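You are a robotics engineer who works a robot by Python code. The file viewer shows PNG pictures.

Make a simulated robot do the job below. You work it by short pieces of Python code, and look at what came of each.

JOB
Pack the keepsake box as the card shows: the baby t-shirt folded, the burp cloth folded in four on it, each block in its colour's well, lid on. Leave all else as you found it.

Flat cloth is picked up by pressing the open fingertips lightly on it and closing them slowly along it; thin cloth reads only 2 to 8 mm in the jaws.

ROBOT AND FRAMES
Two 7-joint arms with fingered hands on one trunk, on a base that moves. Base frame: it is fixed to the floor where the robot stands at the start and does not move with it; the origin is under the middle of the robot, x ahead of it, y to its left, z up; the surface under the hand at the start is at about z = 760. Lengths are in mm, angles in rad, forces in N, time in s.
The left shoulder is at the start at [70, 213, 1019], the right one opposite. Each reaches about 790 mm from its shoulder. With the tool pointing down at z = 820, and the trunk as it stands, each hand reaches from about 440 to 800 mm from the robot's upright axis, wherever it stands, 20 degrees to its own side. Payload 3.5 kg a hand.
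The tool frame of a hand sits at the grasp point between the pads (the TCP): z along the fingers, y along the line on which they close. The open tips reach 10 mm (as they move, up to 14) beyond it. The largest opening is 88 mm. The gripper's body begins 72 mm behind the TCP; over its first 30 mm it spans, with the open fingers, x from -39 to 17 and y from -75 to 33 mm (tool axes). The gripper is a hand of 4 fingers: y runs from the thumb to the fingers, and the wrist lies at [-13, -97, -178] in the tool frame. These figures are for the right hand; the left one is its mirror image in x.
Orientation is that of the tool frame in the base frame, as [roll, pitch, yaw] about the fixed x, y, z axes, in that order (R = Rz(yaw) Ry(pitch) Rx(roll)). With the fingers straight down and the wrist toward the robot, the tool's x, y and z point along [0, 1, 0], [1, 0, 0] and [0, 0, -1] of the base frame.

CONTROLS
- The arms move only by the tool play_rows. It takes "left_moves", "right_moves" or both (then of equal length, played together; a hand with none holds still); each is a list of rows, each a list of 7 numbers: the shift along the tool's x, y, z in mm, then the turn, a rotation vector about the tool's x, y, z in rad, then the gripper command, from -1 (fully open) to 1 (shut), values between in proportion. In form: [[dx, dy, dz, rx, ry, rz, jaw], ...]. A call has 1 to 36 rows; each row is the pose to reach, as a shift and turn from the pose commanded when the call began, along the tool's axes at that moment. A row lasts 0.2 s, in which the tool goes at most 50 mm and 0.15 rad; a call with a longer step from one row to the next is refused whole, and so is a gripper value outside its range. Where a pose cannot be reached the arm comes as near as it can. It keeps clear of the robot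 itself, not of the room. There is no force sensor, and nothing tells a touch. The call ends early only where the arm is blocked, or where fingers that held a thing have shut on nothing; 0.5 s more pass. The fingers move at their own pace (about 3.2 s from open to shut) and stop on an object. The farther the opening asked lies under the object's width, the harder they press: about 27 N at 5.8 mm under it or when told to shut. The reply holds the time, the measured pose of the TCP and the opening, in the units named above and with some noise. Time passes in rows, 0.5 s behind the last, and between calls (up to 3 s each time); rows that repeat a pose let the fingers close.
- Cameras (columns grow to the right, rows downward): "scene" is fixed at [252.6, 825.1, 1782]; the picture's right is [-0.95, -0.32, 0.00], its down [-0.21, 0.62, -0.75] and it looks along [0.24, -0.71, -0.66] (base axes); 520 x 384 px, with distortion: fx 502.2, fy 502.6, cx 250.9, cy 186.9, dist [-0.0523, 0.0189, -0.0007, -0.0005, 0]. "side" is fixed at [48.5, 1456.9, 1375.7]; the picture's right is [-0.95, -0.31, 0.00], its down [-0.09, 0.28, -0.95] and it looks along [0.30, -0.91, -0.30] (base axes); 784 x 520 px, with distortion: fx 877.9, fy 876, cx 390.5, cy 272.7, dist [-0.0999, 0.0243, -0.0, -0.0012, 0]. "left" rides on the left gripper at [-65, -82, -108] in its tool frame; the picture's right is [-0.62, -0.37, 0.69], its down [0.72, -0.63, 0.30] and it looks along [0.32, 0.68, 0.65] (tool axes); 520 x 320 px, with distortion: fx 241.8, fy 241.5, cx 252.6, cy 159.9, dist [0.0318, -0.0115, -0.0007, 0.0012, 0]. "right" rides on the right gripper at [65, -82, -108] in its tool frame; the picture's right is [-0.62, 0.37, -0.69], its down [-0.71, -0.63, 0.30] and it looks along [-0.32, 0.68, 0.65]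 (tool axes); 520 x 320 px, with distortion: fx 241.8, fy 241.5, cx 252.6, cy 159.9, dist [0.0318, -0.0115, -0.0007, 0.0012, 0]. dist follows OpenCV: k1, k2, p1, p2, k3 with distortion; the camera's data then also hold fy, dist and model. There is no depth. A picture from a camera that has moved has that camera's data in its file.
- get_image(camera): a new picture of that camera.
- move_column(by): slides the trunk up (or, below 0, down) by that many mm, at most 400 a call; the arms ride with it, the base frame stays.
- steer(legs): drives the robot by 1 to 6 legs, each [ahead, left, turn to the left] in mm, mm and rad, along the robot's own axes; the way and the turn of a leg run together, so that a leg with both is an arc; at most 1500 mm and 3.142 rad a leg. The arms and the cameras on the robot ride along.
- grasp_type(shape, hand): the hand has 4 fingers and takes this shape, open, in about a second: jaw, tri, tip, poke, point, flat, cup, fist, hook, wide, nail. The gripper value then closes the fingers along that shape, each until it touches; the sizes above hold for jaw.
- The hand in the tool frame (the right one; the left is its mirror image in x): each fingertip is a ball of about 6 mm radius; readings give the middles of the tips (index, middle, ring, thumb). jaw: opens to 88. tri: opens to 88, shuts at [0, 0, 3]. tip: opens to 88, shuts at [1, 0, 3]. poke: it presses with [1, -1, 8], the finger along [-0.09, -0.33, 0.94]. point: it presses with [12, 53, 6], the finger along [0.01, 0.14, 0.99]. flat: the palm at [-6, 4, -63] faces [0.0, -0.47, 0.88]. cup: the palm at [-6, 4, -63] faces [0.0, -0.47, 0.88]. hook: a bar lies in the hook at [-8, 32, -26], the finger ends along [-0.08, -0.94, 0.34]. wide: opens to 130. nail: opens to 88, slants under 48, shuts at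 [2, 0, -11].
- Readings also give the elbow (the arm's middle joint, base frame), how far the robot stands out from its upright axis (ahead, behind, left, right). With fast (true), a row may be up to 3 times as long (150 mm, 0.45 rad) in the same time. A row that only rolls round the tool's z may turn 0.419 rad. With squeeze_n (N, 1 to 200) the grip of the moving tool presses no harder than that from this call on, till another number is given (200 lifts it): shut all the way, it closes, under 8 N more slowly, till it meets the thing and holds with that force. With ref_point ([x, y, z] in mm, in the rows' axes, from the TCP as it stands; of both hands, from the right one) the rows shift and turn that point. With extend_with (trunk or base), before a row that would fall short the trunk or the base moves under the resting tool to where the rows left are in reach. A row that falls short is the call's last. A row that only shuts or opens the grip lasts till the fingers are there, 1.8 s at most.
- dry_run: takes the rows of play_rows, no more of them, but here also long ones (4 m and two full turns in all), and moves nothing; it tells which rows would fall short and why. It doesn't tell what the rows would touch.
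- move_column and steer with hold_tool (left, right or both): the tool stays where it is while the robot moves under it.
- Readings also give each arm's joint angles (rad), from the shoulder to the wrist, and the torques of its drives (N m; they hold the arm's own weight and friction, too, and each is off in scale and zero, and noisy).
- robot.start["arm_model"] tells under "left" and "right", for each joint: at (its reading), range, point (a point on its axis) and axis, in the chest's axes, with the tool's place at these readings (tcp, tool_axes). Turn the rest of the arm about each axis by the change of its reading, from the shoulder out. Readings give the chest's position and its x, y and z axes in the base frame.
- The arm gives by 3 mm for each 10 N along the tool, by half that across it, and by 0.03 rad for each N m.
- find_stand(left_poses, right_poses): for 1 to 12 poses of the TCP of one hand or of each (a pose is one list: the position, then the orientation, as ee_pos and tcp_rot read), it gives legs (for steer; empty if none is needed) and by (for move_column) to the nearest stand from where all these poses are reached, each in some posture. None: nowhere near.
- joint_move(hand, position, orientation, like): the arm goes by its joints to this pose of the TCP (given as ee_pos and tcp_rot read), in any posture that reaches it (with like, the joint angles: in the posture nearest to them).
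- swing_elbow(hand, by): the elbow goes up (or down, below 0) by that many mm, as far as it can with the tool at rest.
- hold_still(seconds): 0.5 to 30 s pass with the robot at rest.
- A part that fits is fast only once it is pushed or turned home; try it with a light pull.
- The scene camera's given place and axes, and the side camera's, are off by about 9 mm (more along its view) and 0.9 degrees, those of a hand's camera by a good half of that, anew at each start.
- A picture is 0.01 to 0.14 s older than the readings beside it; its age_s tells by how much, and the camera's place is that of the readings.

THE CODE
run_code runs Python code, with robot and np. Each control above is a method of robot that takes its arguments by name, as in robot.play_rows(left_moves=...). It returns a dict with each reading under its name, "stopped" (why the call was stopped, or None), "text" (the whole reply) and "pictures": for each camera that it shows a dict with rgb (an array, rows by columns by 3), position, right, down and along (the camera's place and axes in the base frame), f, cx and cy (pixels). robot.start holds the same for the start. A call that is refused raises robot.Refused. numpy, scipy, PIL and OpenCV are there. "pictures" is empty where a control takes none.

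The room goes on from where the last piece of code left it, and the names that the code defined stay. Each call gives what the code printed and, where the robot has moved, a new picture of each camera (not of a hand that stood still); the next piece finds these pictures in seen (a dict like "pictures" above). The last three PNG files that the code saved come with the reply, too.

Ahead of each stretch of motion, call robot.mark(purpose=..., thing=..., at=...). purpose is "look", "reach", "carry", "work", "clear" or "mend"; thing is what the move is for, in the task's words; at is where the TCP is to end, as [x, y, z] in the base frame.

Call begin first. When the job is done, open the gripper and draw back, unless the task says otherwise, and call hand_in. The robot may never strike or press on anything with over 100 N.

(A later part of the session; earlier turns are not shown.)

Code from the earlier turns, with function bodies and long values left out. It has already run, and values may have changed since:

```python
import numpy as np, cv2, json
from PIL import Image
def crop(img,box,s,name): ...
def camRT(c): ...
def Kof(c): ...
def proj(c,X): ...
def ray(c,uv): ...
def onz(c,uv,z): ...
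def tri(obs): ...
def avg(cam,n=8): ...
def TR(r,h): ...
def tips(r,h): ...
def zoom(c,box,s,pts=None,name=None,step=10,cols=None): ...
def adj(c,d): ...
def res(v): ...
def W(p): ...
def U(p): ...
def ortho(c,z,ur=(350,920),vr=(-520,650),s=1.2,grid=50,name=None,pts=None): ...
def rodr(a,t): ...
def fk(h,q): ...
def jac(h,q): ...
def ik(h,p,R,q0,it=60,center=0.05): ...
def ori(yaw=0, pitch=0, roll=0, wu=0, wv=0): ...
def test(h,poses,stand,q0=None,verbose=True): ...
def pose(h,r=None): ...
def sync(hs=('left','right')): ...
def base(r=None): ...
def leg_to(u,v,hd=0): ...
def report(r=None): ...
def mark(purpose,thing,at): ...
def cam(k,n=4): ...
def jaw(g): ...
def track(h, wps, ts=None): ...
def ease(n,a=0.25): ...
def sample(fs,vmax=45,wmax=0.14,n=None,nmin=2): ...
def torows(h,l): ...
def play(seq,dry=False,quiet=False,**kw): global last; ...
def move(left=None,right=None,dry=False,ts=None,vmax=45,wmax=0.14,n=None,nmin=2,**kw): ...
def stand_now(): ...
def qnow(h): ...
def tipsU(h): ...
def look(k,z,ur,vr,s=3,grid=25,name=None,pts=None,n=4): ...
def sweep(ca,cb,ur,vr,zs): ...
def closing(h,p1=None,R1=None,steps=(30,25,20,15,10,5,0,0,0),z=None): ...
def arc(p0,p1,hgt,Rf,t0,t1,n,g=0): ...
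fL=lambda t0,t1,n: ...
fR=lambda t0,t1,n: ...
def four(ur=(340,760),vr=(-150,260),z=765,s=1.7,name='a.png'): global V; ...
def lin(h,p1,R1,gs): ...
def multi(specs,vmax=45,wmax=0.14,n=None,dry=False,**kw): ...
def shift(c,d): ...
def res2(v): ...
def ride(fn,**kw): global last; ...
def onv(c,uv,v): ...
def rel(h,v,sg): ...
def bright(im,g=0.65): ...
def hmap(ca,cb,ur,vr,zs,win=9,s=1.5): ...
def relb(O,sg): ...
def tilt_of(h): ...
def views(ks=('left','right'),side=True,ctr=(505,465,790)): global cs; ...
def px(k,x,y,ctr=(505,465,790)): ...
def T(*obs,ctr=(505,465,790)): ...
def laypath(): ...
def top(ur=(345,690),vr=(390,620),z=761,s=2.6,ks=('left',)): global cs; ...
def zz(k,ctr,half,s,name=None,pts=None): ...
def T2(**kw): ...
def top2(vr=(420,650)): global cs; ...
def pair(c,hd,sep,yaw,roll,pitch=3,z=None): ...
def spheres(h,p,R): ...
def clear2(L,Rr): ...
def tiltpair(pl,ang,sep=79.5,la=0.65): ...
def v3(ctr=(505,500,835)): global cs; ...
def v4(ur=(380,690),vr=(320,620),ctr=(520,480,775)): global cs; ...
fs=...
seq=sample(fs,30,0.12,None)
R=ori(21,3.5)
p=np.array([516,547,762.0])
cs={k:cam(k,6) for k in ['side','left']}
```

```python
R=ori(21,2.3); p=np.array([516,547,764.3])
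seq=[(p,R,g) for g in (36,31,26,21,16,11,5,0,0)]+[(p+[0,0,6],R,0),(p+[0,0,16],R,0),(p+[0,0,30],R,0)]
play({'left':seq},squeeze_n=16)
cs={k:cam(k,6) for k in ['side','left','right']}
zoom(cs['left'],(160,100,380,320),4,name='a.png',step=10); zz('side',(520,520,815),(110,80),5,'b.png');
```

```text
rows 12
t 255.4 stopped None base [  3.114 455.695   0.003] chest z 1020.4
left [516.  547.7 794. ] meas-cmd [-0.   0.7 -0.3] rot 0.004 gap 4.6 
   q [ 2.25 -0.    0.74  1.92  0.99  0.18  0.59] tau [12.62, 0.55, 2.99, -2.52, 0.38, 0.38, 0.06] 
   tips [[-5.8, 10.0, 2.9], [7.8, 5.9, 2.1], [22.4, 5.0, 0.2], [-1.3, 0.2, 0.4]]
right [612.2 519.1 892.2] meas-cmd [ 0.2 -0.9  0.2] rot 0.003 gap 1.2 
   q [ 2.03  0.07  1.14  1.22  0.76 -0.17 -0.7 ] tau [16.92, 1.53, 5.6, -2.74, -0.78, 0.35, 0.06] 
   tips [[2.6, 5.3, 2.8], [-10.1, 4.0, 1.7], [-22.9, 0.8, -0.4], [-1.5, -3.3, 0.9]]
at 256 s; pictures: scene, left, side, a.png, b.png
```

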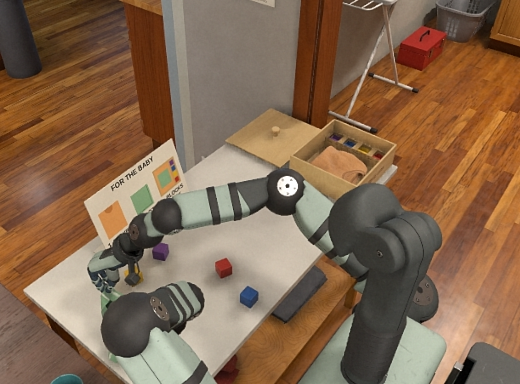

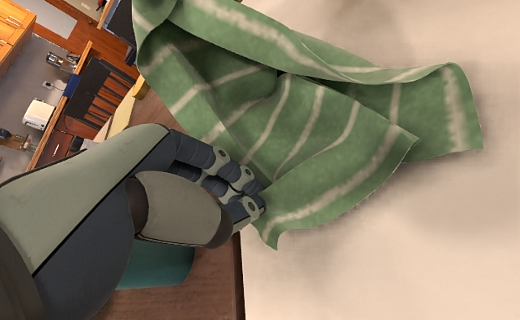

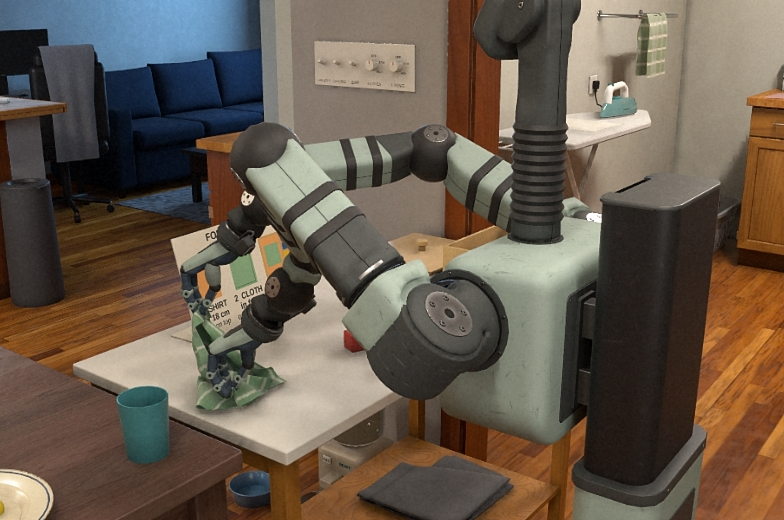

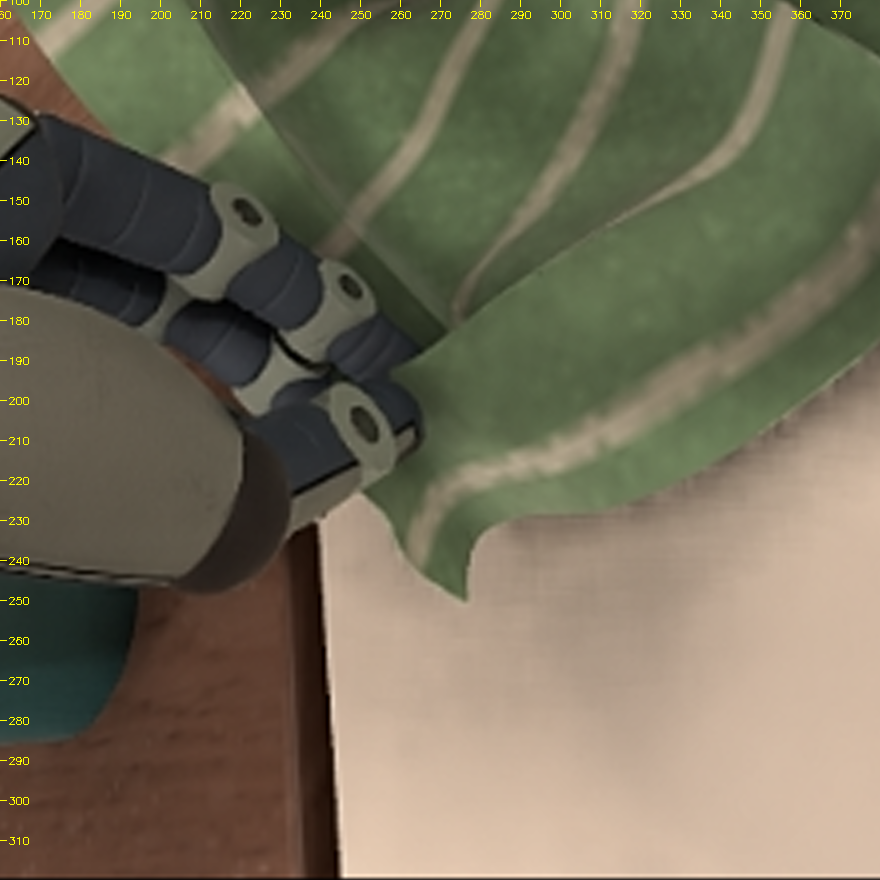

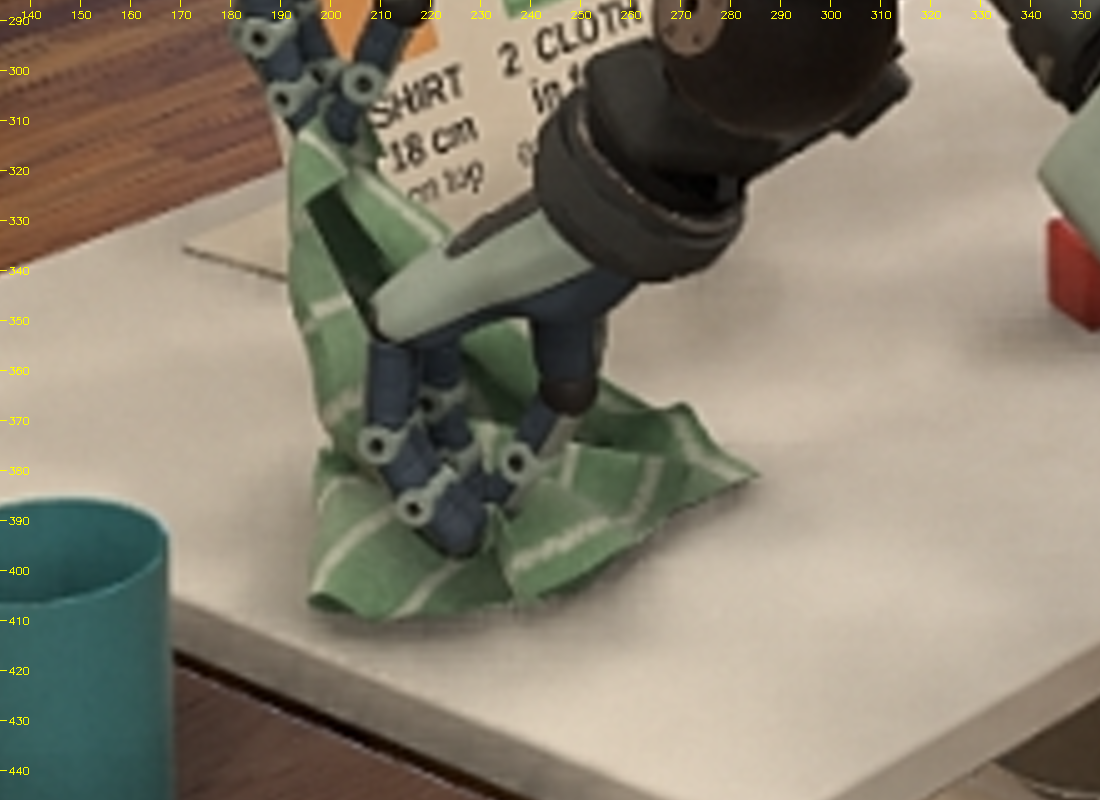

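```python
def hold(u,z,lean=0,vl=535,sep=178,pr=0,du=0):
    return (np.array([u+du,vl,z+4.]),ori(-90,1.3,wv=-lean),0),(np.array([u,vl-sep,z+0.]),ori(10,pr,0),0)
print(hold(450,800,30)[0][1].round(2))
path=[hold(470,900),hold(410,1005),hold(440,975),hold(500,920),hold(545,865),hold(510,850,10),hold(470,810,25,pr=8),hold(455,775,30,pr=5)]
for st in [stand_now(),(3,456,0,1120),(-40,456,0,1100),(-40,456,0,1020)]:
    print(st,[round(test(h,[p[i][:2] for p in path],st,qnow(h),verbose=False),2) for i,h in enumerate(('left','right'))])
test('left',[p[0][:2] for p in path],stand_now(),qnow('left')); test('right',[p[1][:2] for p in path],stand_now(),qnow('right'))
print(clear2([p[0] for p in path],[p[1] for p in path]))
```

```text
[[ 0.87 -0.01  0.5 ]
 [ 0.   -1.   -0.02]
 [ 0.5   0.02 -0.87]]
(np.float64(0.114488827883235), np.float64(455.69507344203424), np.float64(0.15075899678749233), 1020.4) [np.float64(0.34), np.float64(0.26)]
(3, 456, 0, 1120) [np.float64(0.48), np.float64(0.13)]
(-40, 456, 0, 1100) [np.float64(0.51), np.float64(0.32)]
(-40, 456, 0, 1020) [np.float64(0.42), np.float64(0.34)]
left [470. 535. 904.] err 0.0 0.000 q [ 2.37  0.52  0.69  1.75  0.2  -0.75 -1.51] marg 0.60 j1 elbow [ 267.  799. 1196.]
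left [ 410.  535. 1009.] err 0.0 0.000 q [ 2.55  0.67  0.97  1.87  0.52 -0.87 -1.44] marg 0.42 j1 elbow [ 217.  835. 1215.]
left [440. 535. 979.] err 0.0 0.000 q [ 2.43  0.64  0.98  1.79  0.54 -0.84 -1.54] marg 0.54 j1 elbow [ 243.  827. 1200.]
left [500. 535. 924.] err 0.0 0.000 q [ 2.25  0.52  0.9   1.57  0.46 -0.84 -1.65] marg 0.71 j1 elbow [ 285.  798. 1176.]
left [545. 535. 869.] err 0.0 0.000 q [ 2.09  0.41  0.82  1.36  0.35 -0.86 -1.7 ] marg 0.82 j2 elbow [ 317.  770. 1144.]
left [510. 535. 854.] err 0.0 0.000 q [ 2.18  0.56  0.82  1.72  0.33 -0.52 -1.77] marg 0.79 j1 elbow [ 292.  809. 1153.]
left [470. 535. 814.] err 0.0 0.000 q [ 2.15  0.71  0.79  2.09  0.27 -0.02 -1.95] marg 0.42 j4 elbow [ 276.  847. 1134.]
left [455. 535. 779.] err 0.0 0.000 q [ 2.04  0.75  0.77  2.18  0.2   0.19 -2.1 ] marg 0.34 j4 elbow [ 281.  856. 1106.]
right [470. 357. 900.] err 0.0 0.000 q [ 2.41  0.5   1.01  2.14  0.98  0.09 -0.15] marg 0.37 j4 elbow [ 260.  124. 1212.]
right [ 410.  357. 1005.] err 0.0 0.000 q [ 2.67  0.57  1.21  2.2   1.15 -0.25 -0.08] marg 0.29 j1 elbow [ 195.  107. 1251.]
right [440. 357. 975.] err 0.0 0.000 q [ 2.6   0.54  1.11  2.16  1.07 -0.14 -0.12] marg 0.36 j4 elbow [ 216.  115. 1243.]
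right [500. 357. 920.] err 0.0 0.000 q [ 2.43  0.46  0.97  2.    0.93  0.   -0.24] marg 0.52 j4 elbow [ 259.  133. 1219.]
right [545. 357. 865.] err 0.0 0.000 q [ 2.27  0.4   0.88  1.84  0.81  0.09 -0.34] marg 0.66 j5 elbow [ 295.  149. 1187.]
right [510. 357. 850.] err 0.0 0.000 q [ 2.29  0.43  0.87  2.    0.82  0.18 -0.24] marg 0.51 j4 elbow [ 289.  142. 1190.]
right [470. 357. 810.] err 0.0 0.000 q [ 2.22  0.43  0.83  2.26  0.83  0.57 -0.07] marg 0.26 j4 elbow [ 300.  141. 1175.]
right [455. 357. 775.] err 0.0 0.000 q [ 2.14  0.4   0.81  2.25  0.82  0.62 -0.06] marg 0.26 j4 elbow [ 314.  149. 1156.]
[94, 94, 94, 94, 94, 92, 90, 85]
at 256 s; pictures: none, as the robot has not moved
```

```python
A=hold(432,1010,sep=172)
fs={'left':track('left',[((490,548,890),ori(-28,1.5),0),((455,540,970),ori(-68,1.3),0),A[0]],[0.4,0.75,1]),
    'right':track('right',[((580,445,935),ori(22,1,4),0),((505,385,985),ori(15,0,2),0),A[1]],[0.4,0.75,1])}
seq=sample(fs,40,0.14,None)
print(len(seq['left']),clear2(seq['left'],seq['right']),[round(np.linalg.norm(l[0]-r[0])) for l,r in zip(seq['left'],seq['right'])])
for h in seq: print(test(h,[(p,R) for p,R,g in seq[h]],stand_now(),qnow(h),verbose=False))
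mark('mend','burp cloth',A[1][0])
play(seq)
def v5(ctr=(450,450,880),half=(150,140)):
    global cs
    cs={k:cam(k,6) for k in ['side','scene','left','right']}
    zz('side',ctr,half,3.6,'b.png'); zz('scene',ctr,(100,80),5,'a.png')
    Image.fromarray(np.vstack([cv2.resize(cs[k]['rgb'],None,fx=1.8,fy=1.8,interpolation=cv2.INTER_CUBIC) for k in ('left','right')])).save('c.png')
v5()
```

```text
20 [36, 37, 39, 40, 43, 49, 57, 64, 69, 74, 80, 82, 82, 83, 84, 87, 88, 88, 88, 88] [139, 138, 137, 136, 136, 137, 139, 142, 146, 151, 155, 158, 161, 164, 166, 168, 169, 171, 172, 172]
0.42854994995461604
0.31072498343647137
rows 20
t 259.9 stopped None base [  3.114 455.695   0.003] chest z 1020.7
left [ 431.7  535.6 1013.8] meas-cmd [-0.3  0.6 -0.2] rot 0.004 gap 4.1 
   q [ 2.65  0.58  0.76  1.82  0.26 -0.92 -1.35] tau [10.41, -3.35, 4.49, -3.54, -0.83, 0.04, 0.01] 
   tips [[-5.2, 9.3, 2.4], [7.8, 5.9, 2.1], [23.2, 4.0, 0.5], [0.1, 0.9, -0.8]]
right [ 431.7  361.4 1009.3] meas-cmd [-0.3 -1.6 -0.7] rot 0.003 gap 1.2 
   q [ 2.59  0.56  1.3   2.13  1.24 -0.23 -0.14] tau [9.84, -1.24, 4.8, -3.84, -0.07, 0.43, 0.06] 
   tips [[0.4, 6.5, 3.3], [-10.1, 4.0, 1.7], [-22.9, 0.8, -0.4], [-1.5, -3.3, 0.9]]
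at 262 s; pictures: scene, right, left, side, b.png, a.png, c.png
```

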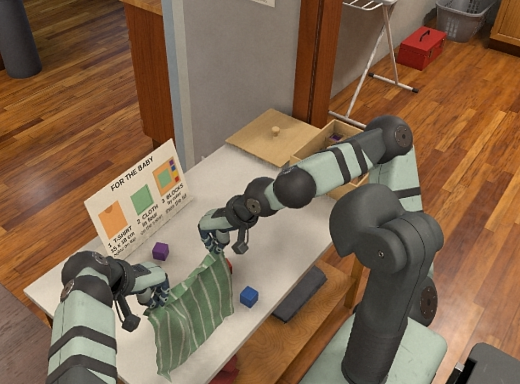

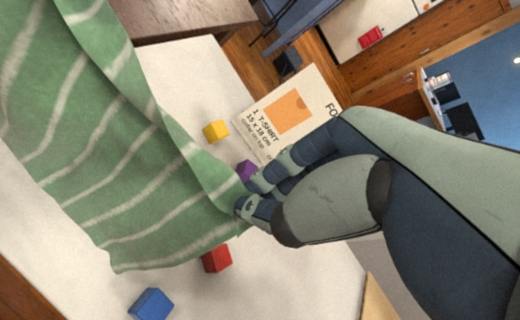

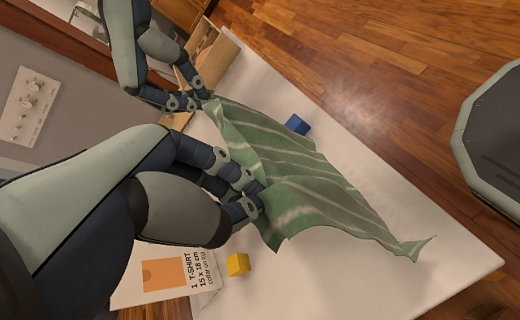

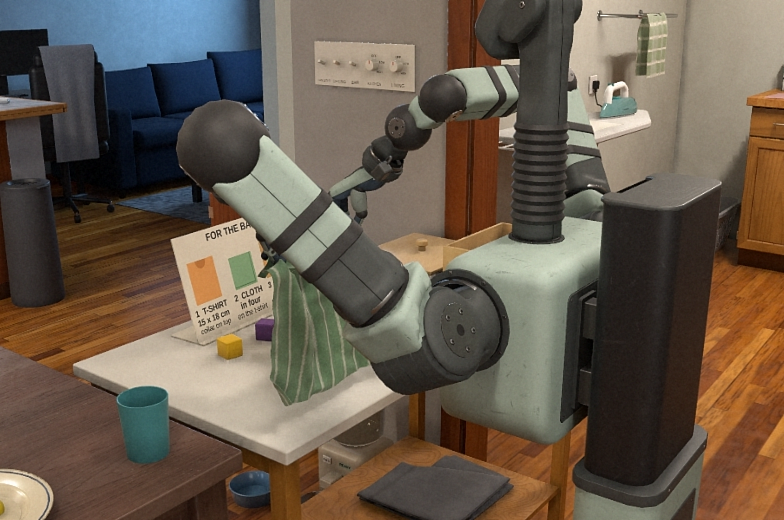

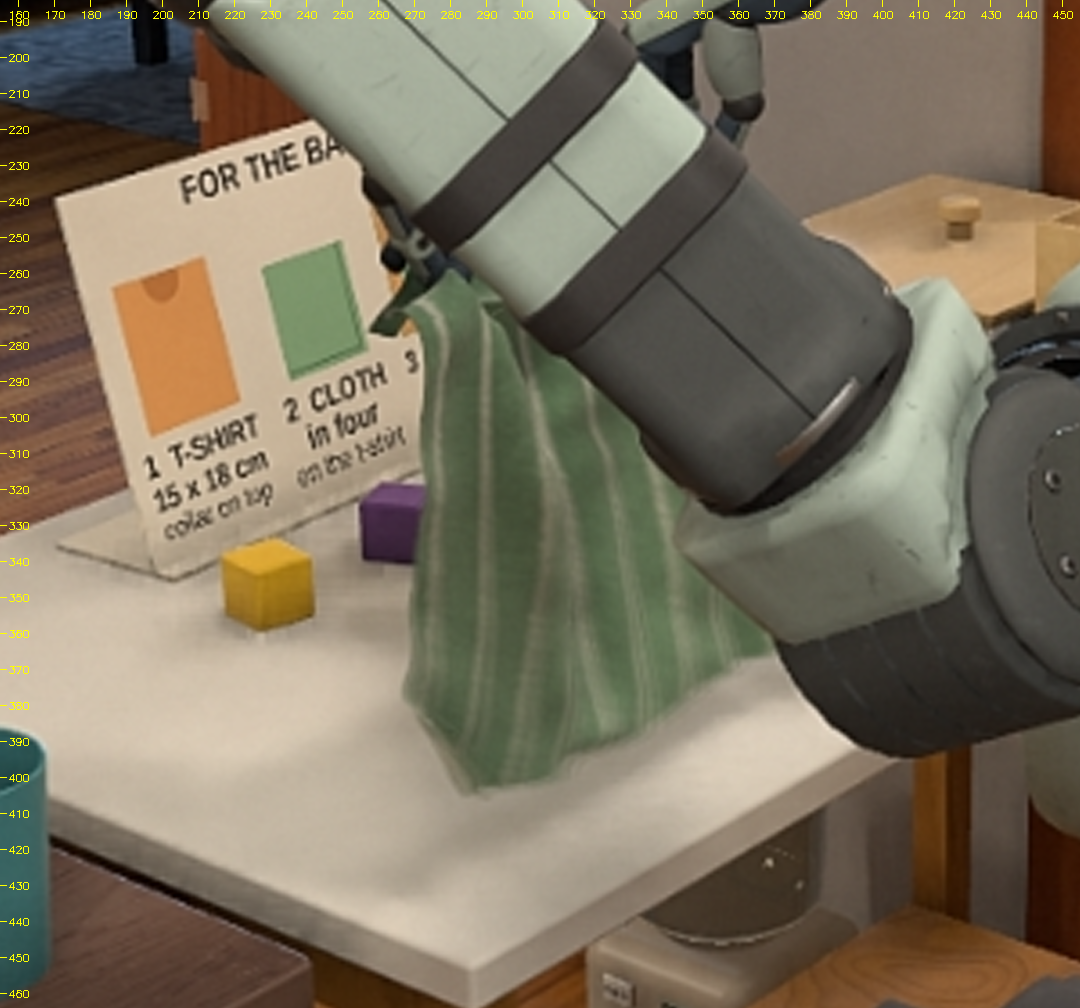

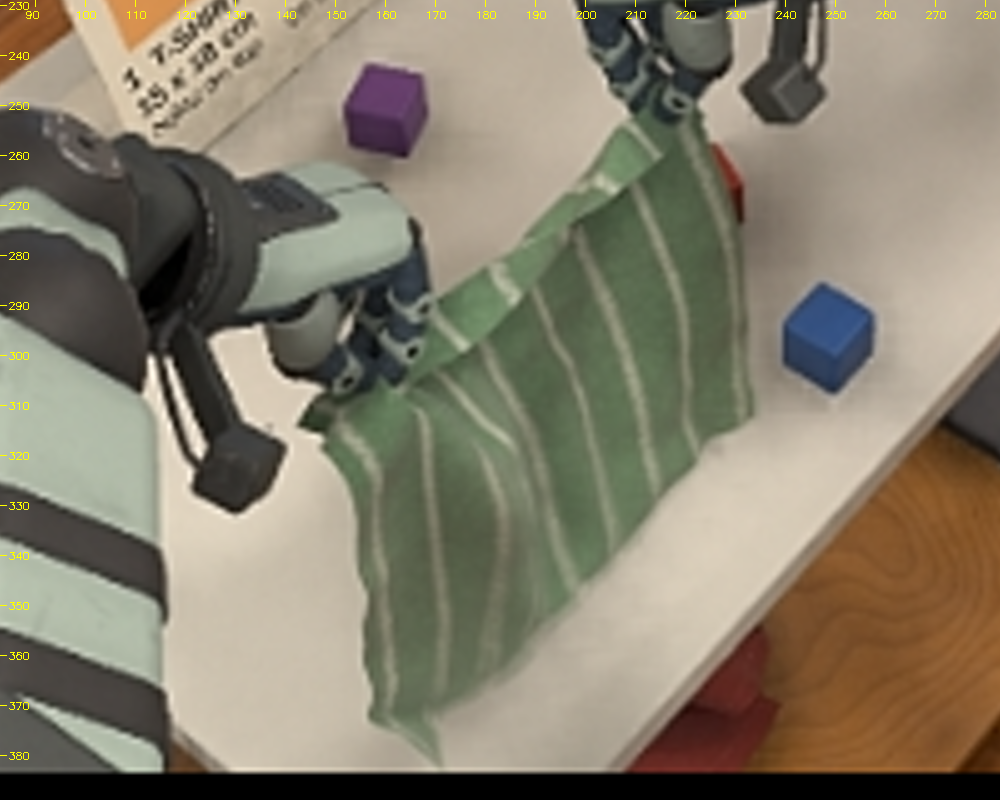

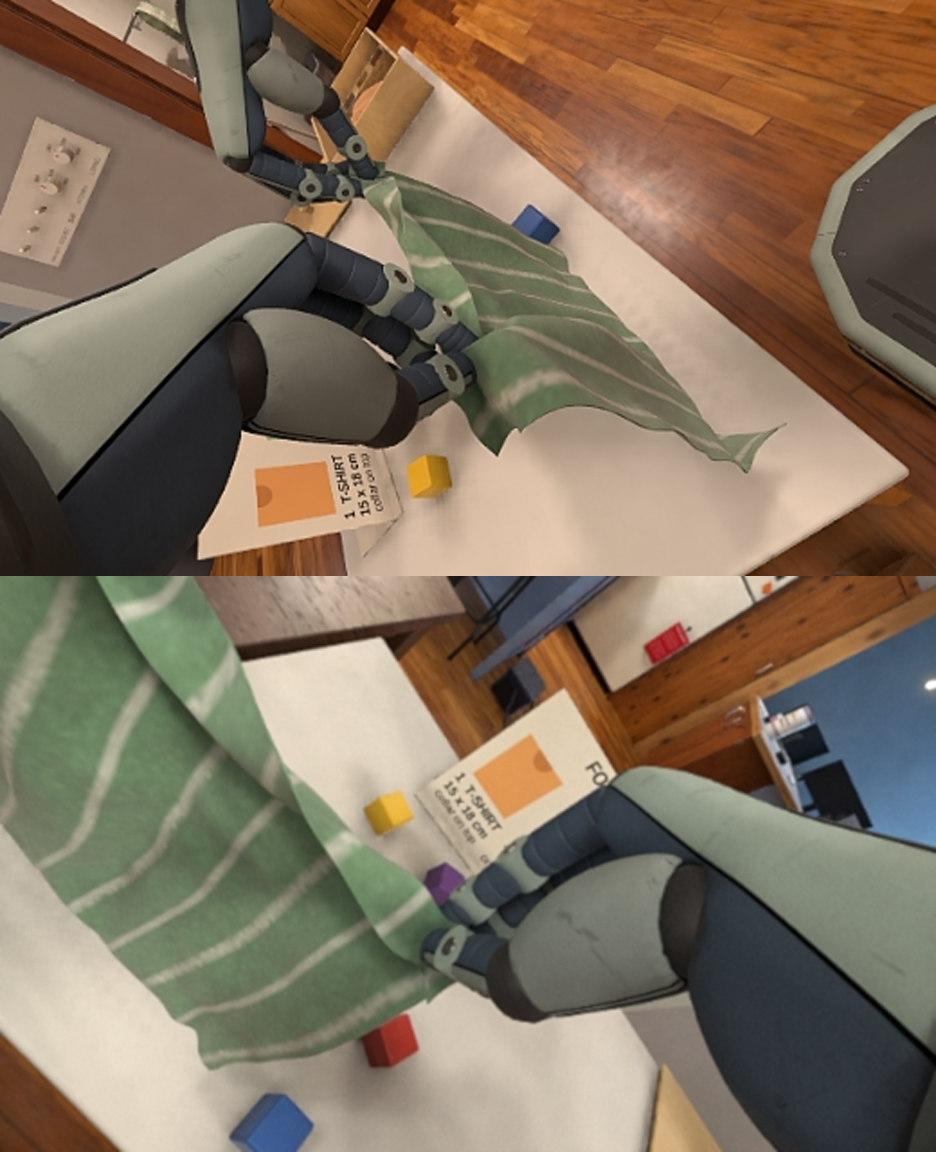

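```python
cs={k:cam(k,6) for k in ['side','scene','left','right']}
zz('scene',(430,450,880),(70,75),7,'a.png'); zoom(cs['left'],(180,70,460,290),4,name='b.png',step=20); zoom(cs['right'],(0,0,280,300),3.6,name='c.png',step=20);
```

```text
at 262 s; pictures: a.png, b.png, c.png
```

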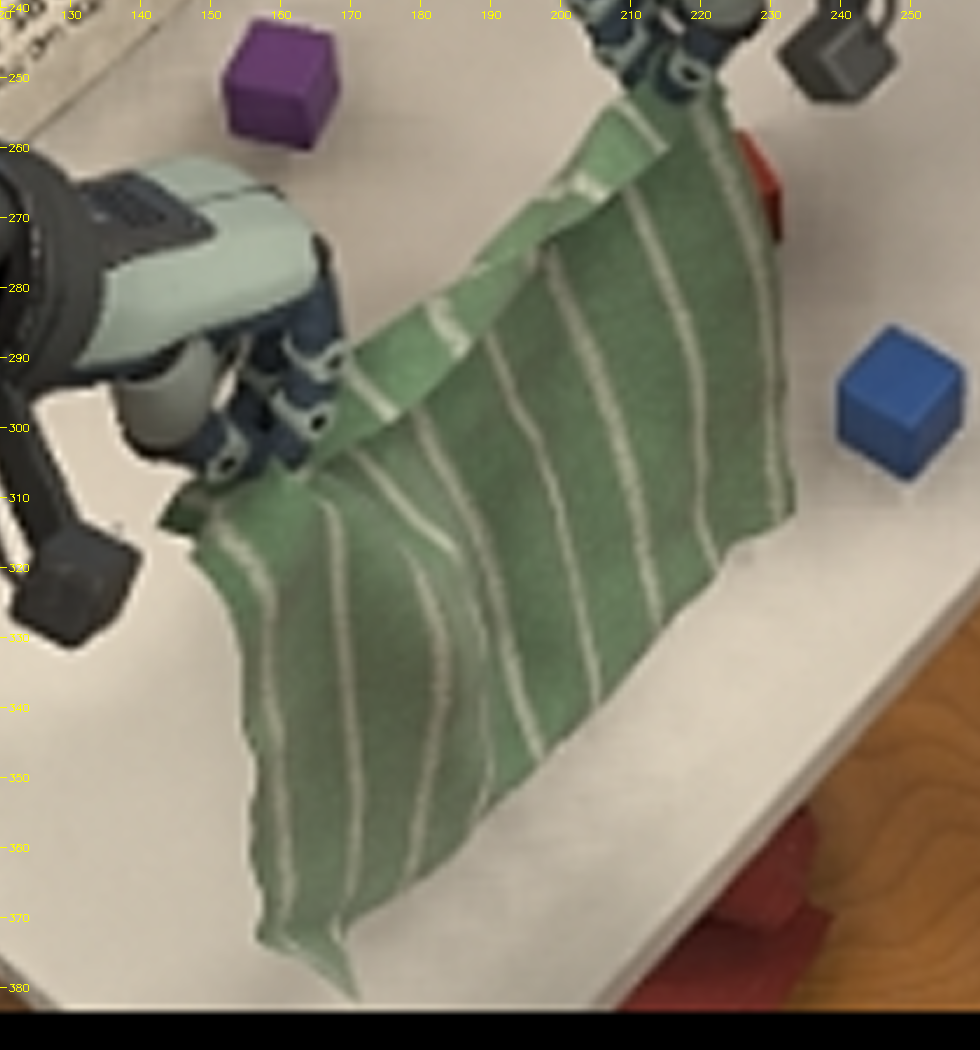

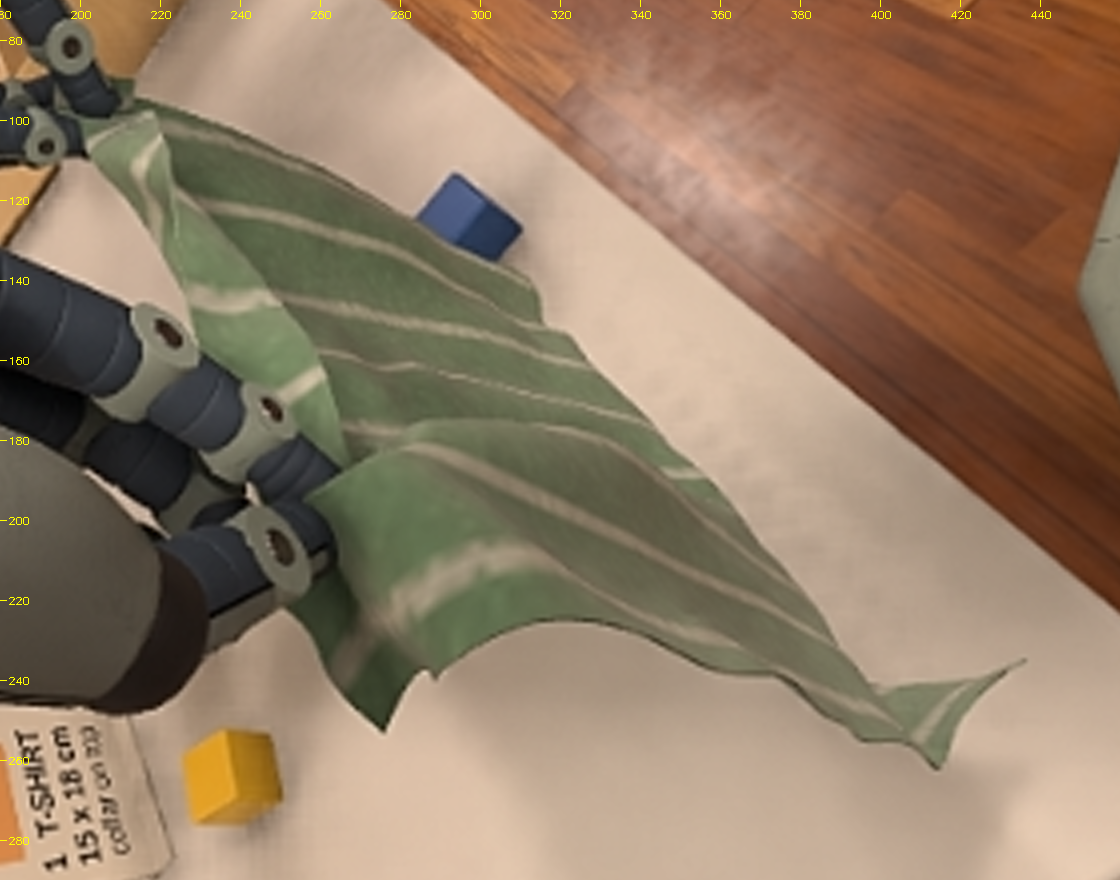

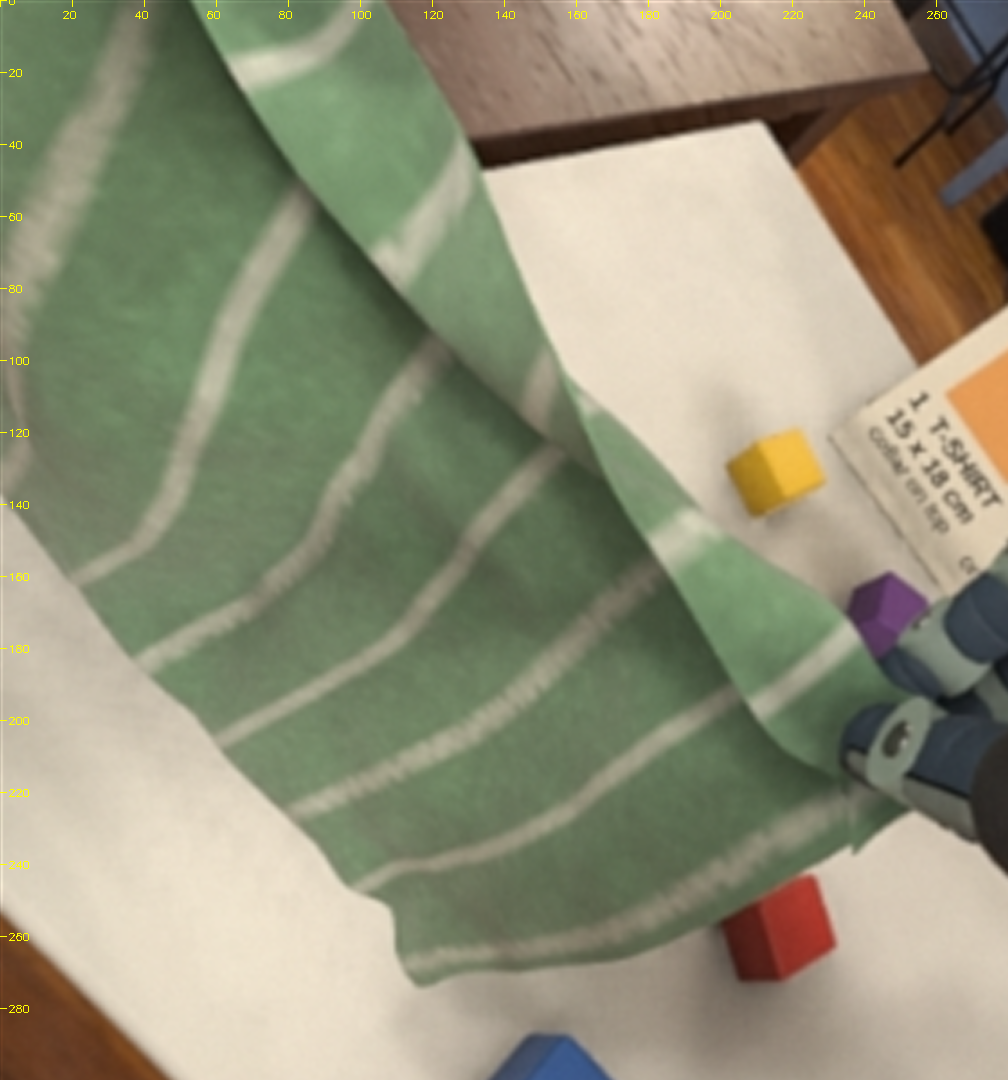

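```python
print('bottom left corner'); T2(scene=(171,381.5),left=(436,235))
print('left kink'); T2(scene=(156.5,373),left=(414,262))
print('bottom right'); T2(scene=(233.5,312),right=(117,273))
print('bottom mid (5th)'); T2(scene=(197.5,348),right=(39,186))
print('top edge 5th, 4th, 6th'); T2(scene=(186.5,289),left=(248,144),right=(110,79)); T2(scene=(177,298.5),left=(260,163),right=(67,21)); T2(scene=(215,260),left=(218,100),right=(211,197))
print('top left corner'); T2(scene=(143,314),left=(276,252))
```

```text
bottom left corner
[378.  568.2 832.6] [0.1 0.1]
left kink
[407.8 577.6 845.3] [0.2 0.2]
bottom right
[406.8 333.3 777.7] [2.1 2.1]
bottom mid (5th)
[407.  459.7 783.6] [1.5 1.5]
top edge 5th, 4th, 6th
[421.2 461.5 989.4] [0.7 2.2 1.7]
[418.8 492.  993. ] [1.4 2.4 1.2]
[423.  375.3 995. ] [0.9 2.  1.1]
top left corner
[449.1 552.3 983.5] [1.1 1.1]
at 262 s; pictures: none, as the robot has not moved
```

```python
zz('side',(410,520,830),(60,70),7,'a.png')
T2(scene=(171,381.5),left=(436,235),side=(288,404.5)); T2(scene=(156.5,373),left=(414,262),side=(268,378));
T2(scene=(171,381.5),side=(288,404.5)); T2(scene=(156.5,373),side=(268,378));
```

```text
[383.7 563.6 808.9] [4.6 4.3 2.9]
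[407.7 578.6 847.5] [1.1 0.4 1.4]
[391.  558.9 802.5] [0. 0.]
[407.7 578.9 847.6] [1.2 1.2]
at 262 s; pictures: a.png
```

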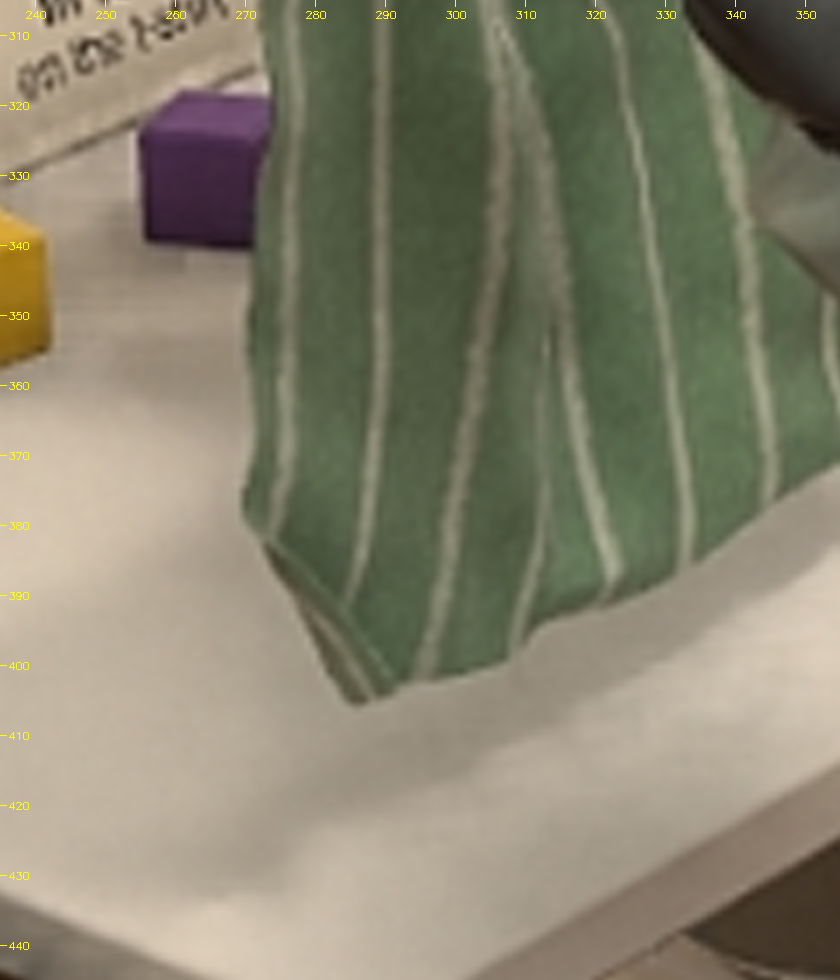

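```python
def hold(u,z,vl=537,sep=179,pr=0,lean=0,dz=-7,du=0):
    return (np.array([u+du,vl,z+dz]),ori(-90,1.3,wv=-lean),0),(np.array([u,vl-sep,z+0.]),ori(8,pr,0),0)
wp=[hold(470,1012,dz=0,sep=175),hold(540,1012,dz=-5),hold(592,1004),hold(596,994),hold(578,980),hold(548,954),hold(514,922),hold(480,892),hold(452,868),hold(440,858)]
fs={'left':track('left',[w[0] for w in wp[:4]],None),'right':track('right',[w[1] for w in wp[:4]],None)}
s1=sample(fs,30,0.14,None)
L=list(s1['left'])+[wp[3][0]]*2; Rr=list(s1['right'])+[wp[3][1]]*2
P=np.array([w[1][0] for w in wp[3:]]); d=np.r_[0,np.cumsum(np.linalg.norm(np.diff(P,axis=0),axis=1))]
for t in np.linspace(0,d[-1],11)[1:]:
    u_=np.interp(t,d,P[:,0]); z_=np.interp(t,d,P[:,2]); a,b=hold(u_,z_); L.append(a); Rr.append(b)
print(len(L),[test(h,[(p,R) for p,R,g in s],stand_now(),qnow(h),verbose=False) for h,s in (('left',L),('right',Rr))])
mark('work','burp cloth',Rr[-1][0])
play({'left':L,'right':Rr})
def v6(ur=(380,640),vr=(290,620),ctr=(490,455,790)):
    global cs
    cs={k:cam(k,6) for k in ['side','scene','left','right']}
    Image.fromarray(np.hstack([ortho(cs['scene'],761,ur,vr,2.2,20),ortho(cs['side'],761,ur,vr,2.2,20)])).save('a.png')
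    zz('side',ctr,(125,70),4.5,'b.png')
    Image.fromarray(np.vstack([cv2.resize(cs[k]['rgb'],None,fx=1.8,fy=1.8,interpolation=cv2.INTER_CUBIC) for k in ('left','right')])).save('c.png')
v6()
```

```text
21 [np.float64(0.42121333163500774), np.float64(0.22684231867242)]
rows 21
t 266.2 stopped None base [  3.02  455.663   0.003] chest z 1020.7
left [439.5 537.1 851.5] meas-cmd [-0.5  0.1  0.5] rot 0.004 gap 4.1 
   q [ 2.35  0.56  0.62  1.96  0.16 -0.54 -1.56] tau [11.88, -2.52, 4.38, -2.21, -0.93, -0.06, -0.09] 
   tips [[-5.2, 9.3, 2.4], [8.2, 6.4, 1.9], [23.2, 4.0, 0.5], [0.1, 0.9, -0.8]]
right [439.4 357.3 856.9] meas-cmd [-0.6 -0.7 -1.1] rot 0.006 gap 1.2 
   q [2.31 0.5  1.06 2.32 1.07 0.26 0.04] tau [10.93, -1.02, 4.96, -2.83, -0.05, 0.4, 0.01] 
   tips [[0.4, 6.5, 3.3], [-10.1, 4.0, 1.7], [-22.9, 0.8, -0.4], [-1.5, -3.3, 0.9]]
at 266 s; pictures: scene, right, left, side, a.png, b.png, c.png
```

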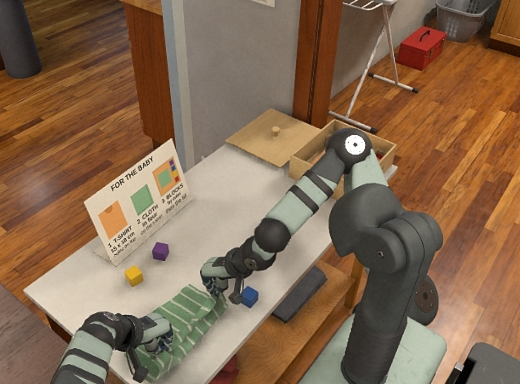

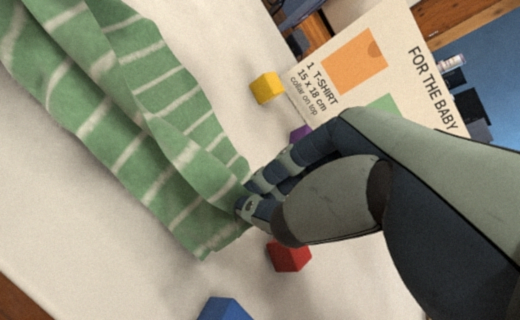

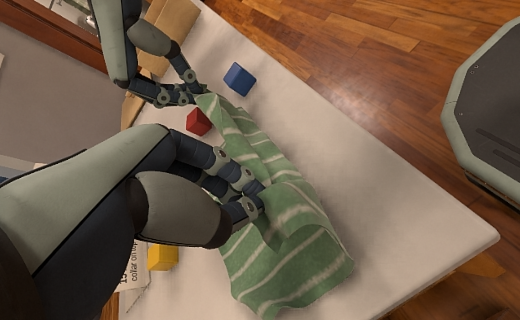

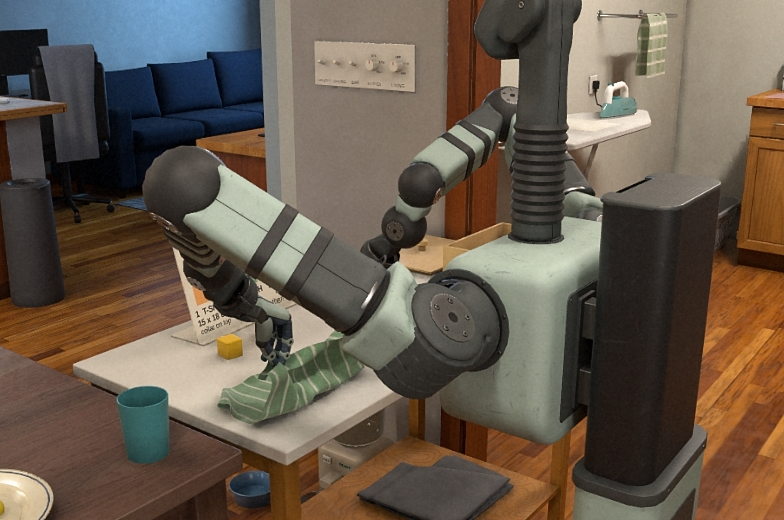

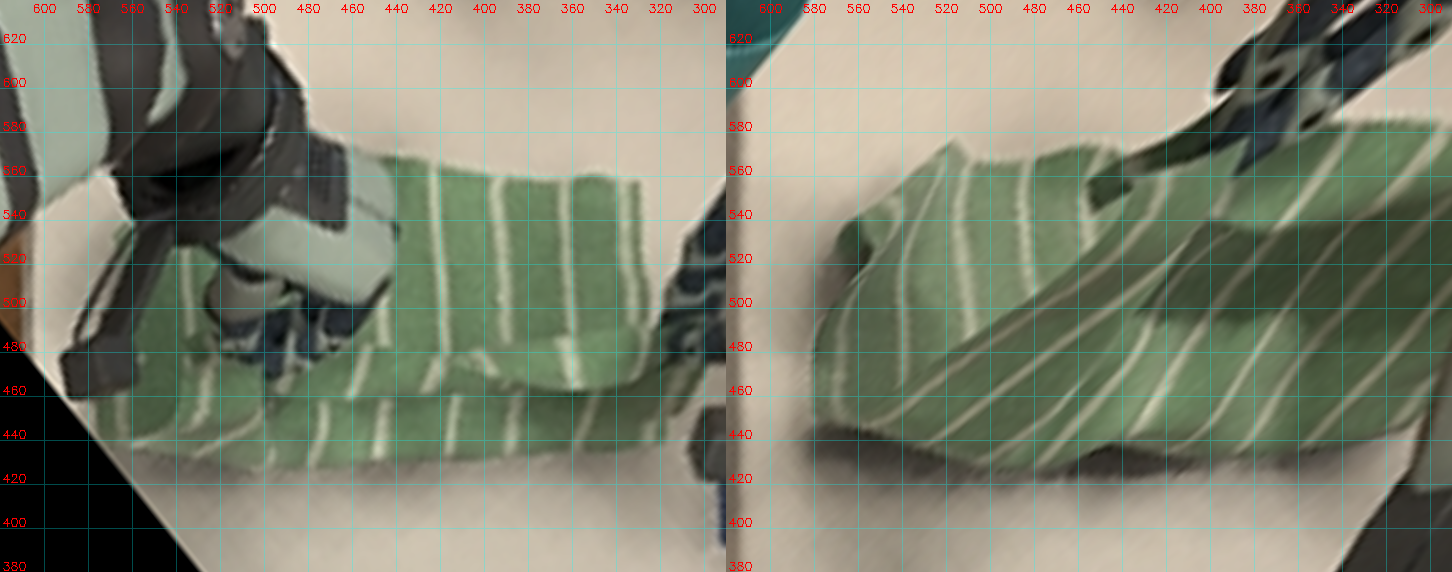

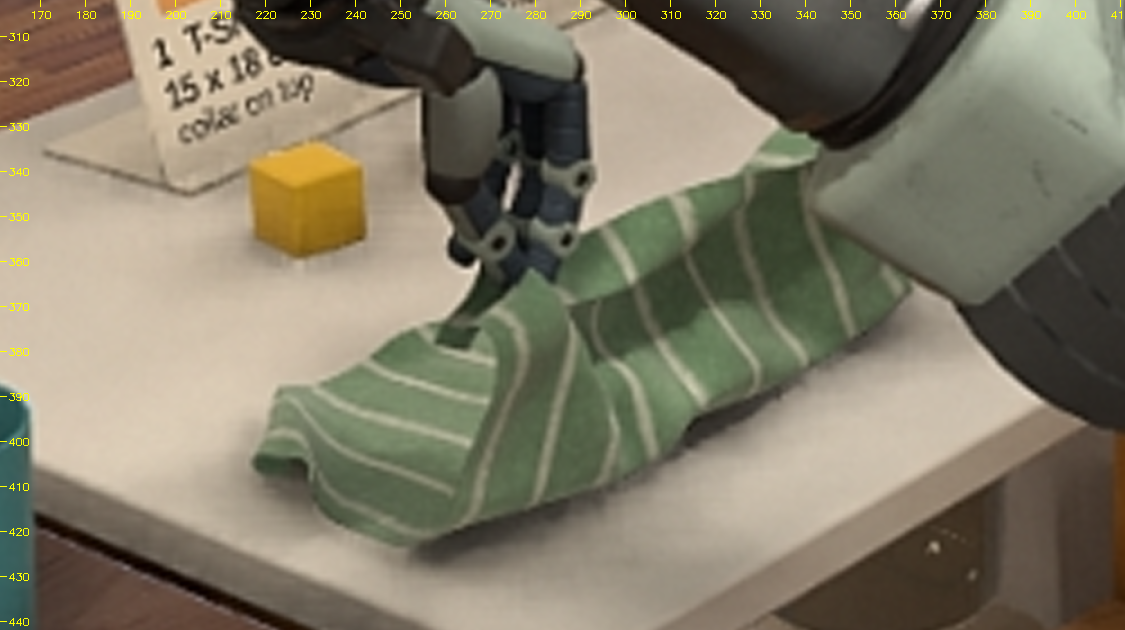

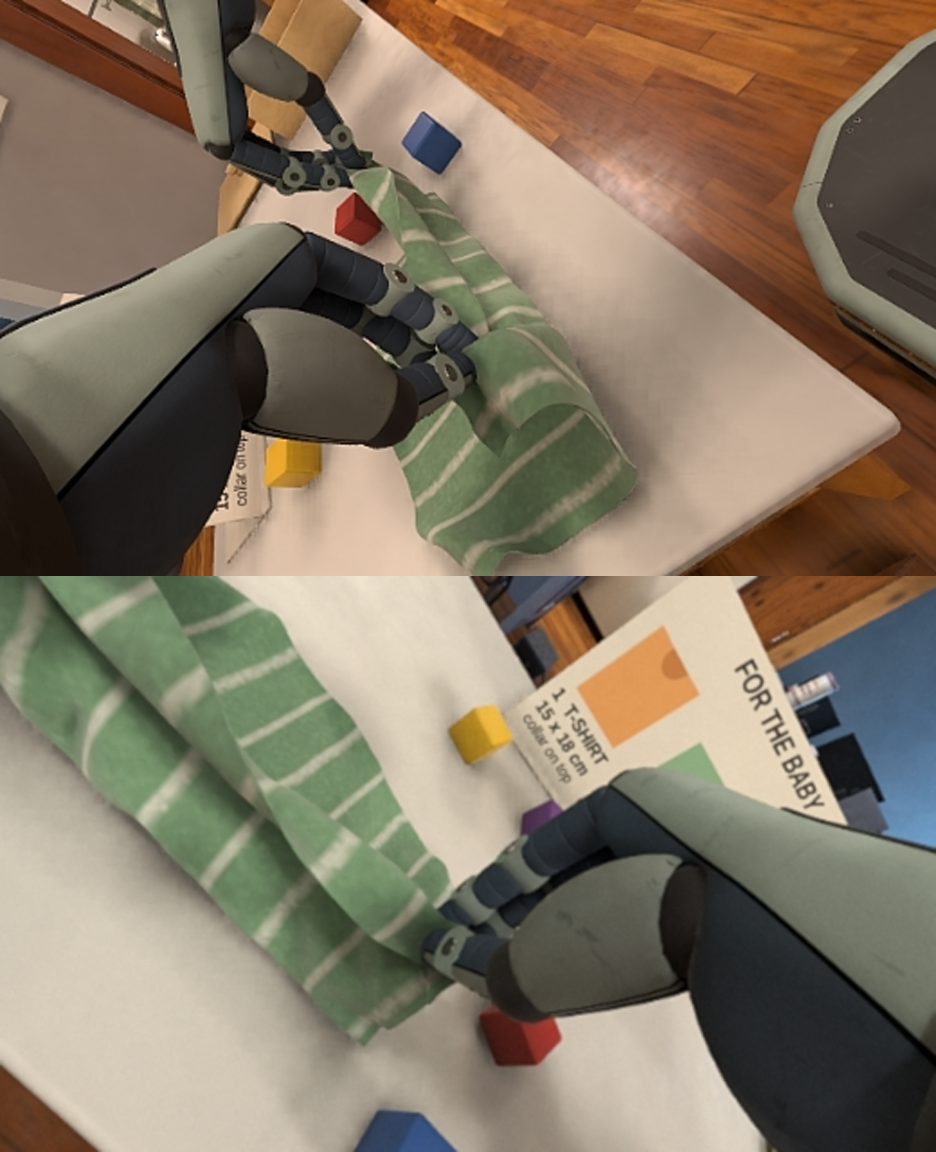

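```python
import inspect
v6()
report()
```

```text
t 266.2 stopped None base [  3.02  455.663   0.003] chest z 1020.7
left [439.5 537.1 851.5] meas-cmd [-0.5  0.1  0.5] rot 0.004 gap 4.1 
   q [ 2.35  0.56  0.62  1.96  0.16 -0.54 -1.56] tau [11.88, -2.52, 4.38, -2.21, -0.93, -0.06, -0.09] 
   tips [[-5.2, 9.3, 2.4], [8.2, 6.4, 1.9], [23.2, 4.0, 0.5], [0.1, 0.9, -0.8]]
right [439.4 357.3 856.9] meas-cmd [-0.6 -0.7 -1.1] rot 0.006 gap 1.2 
   q [2.31 0.5  1.06 2.32 1.07 0.26 0.04] tau [10.93, -1.02, 4.96, -2.83, -0.05, 0.4, 0.01] 
   tips [[0.4, 6.5, 3.3], [-10.1, 4.0, 1.7], [-22.9, 0.8, -0.4], [-1.5, -3.3, 0.9]]
at 266 s; pictures: a.png, b.png, c.png
```

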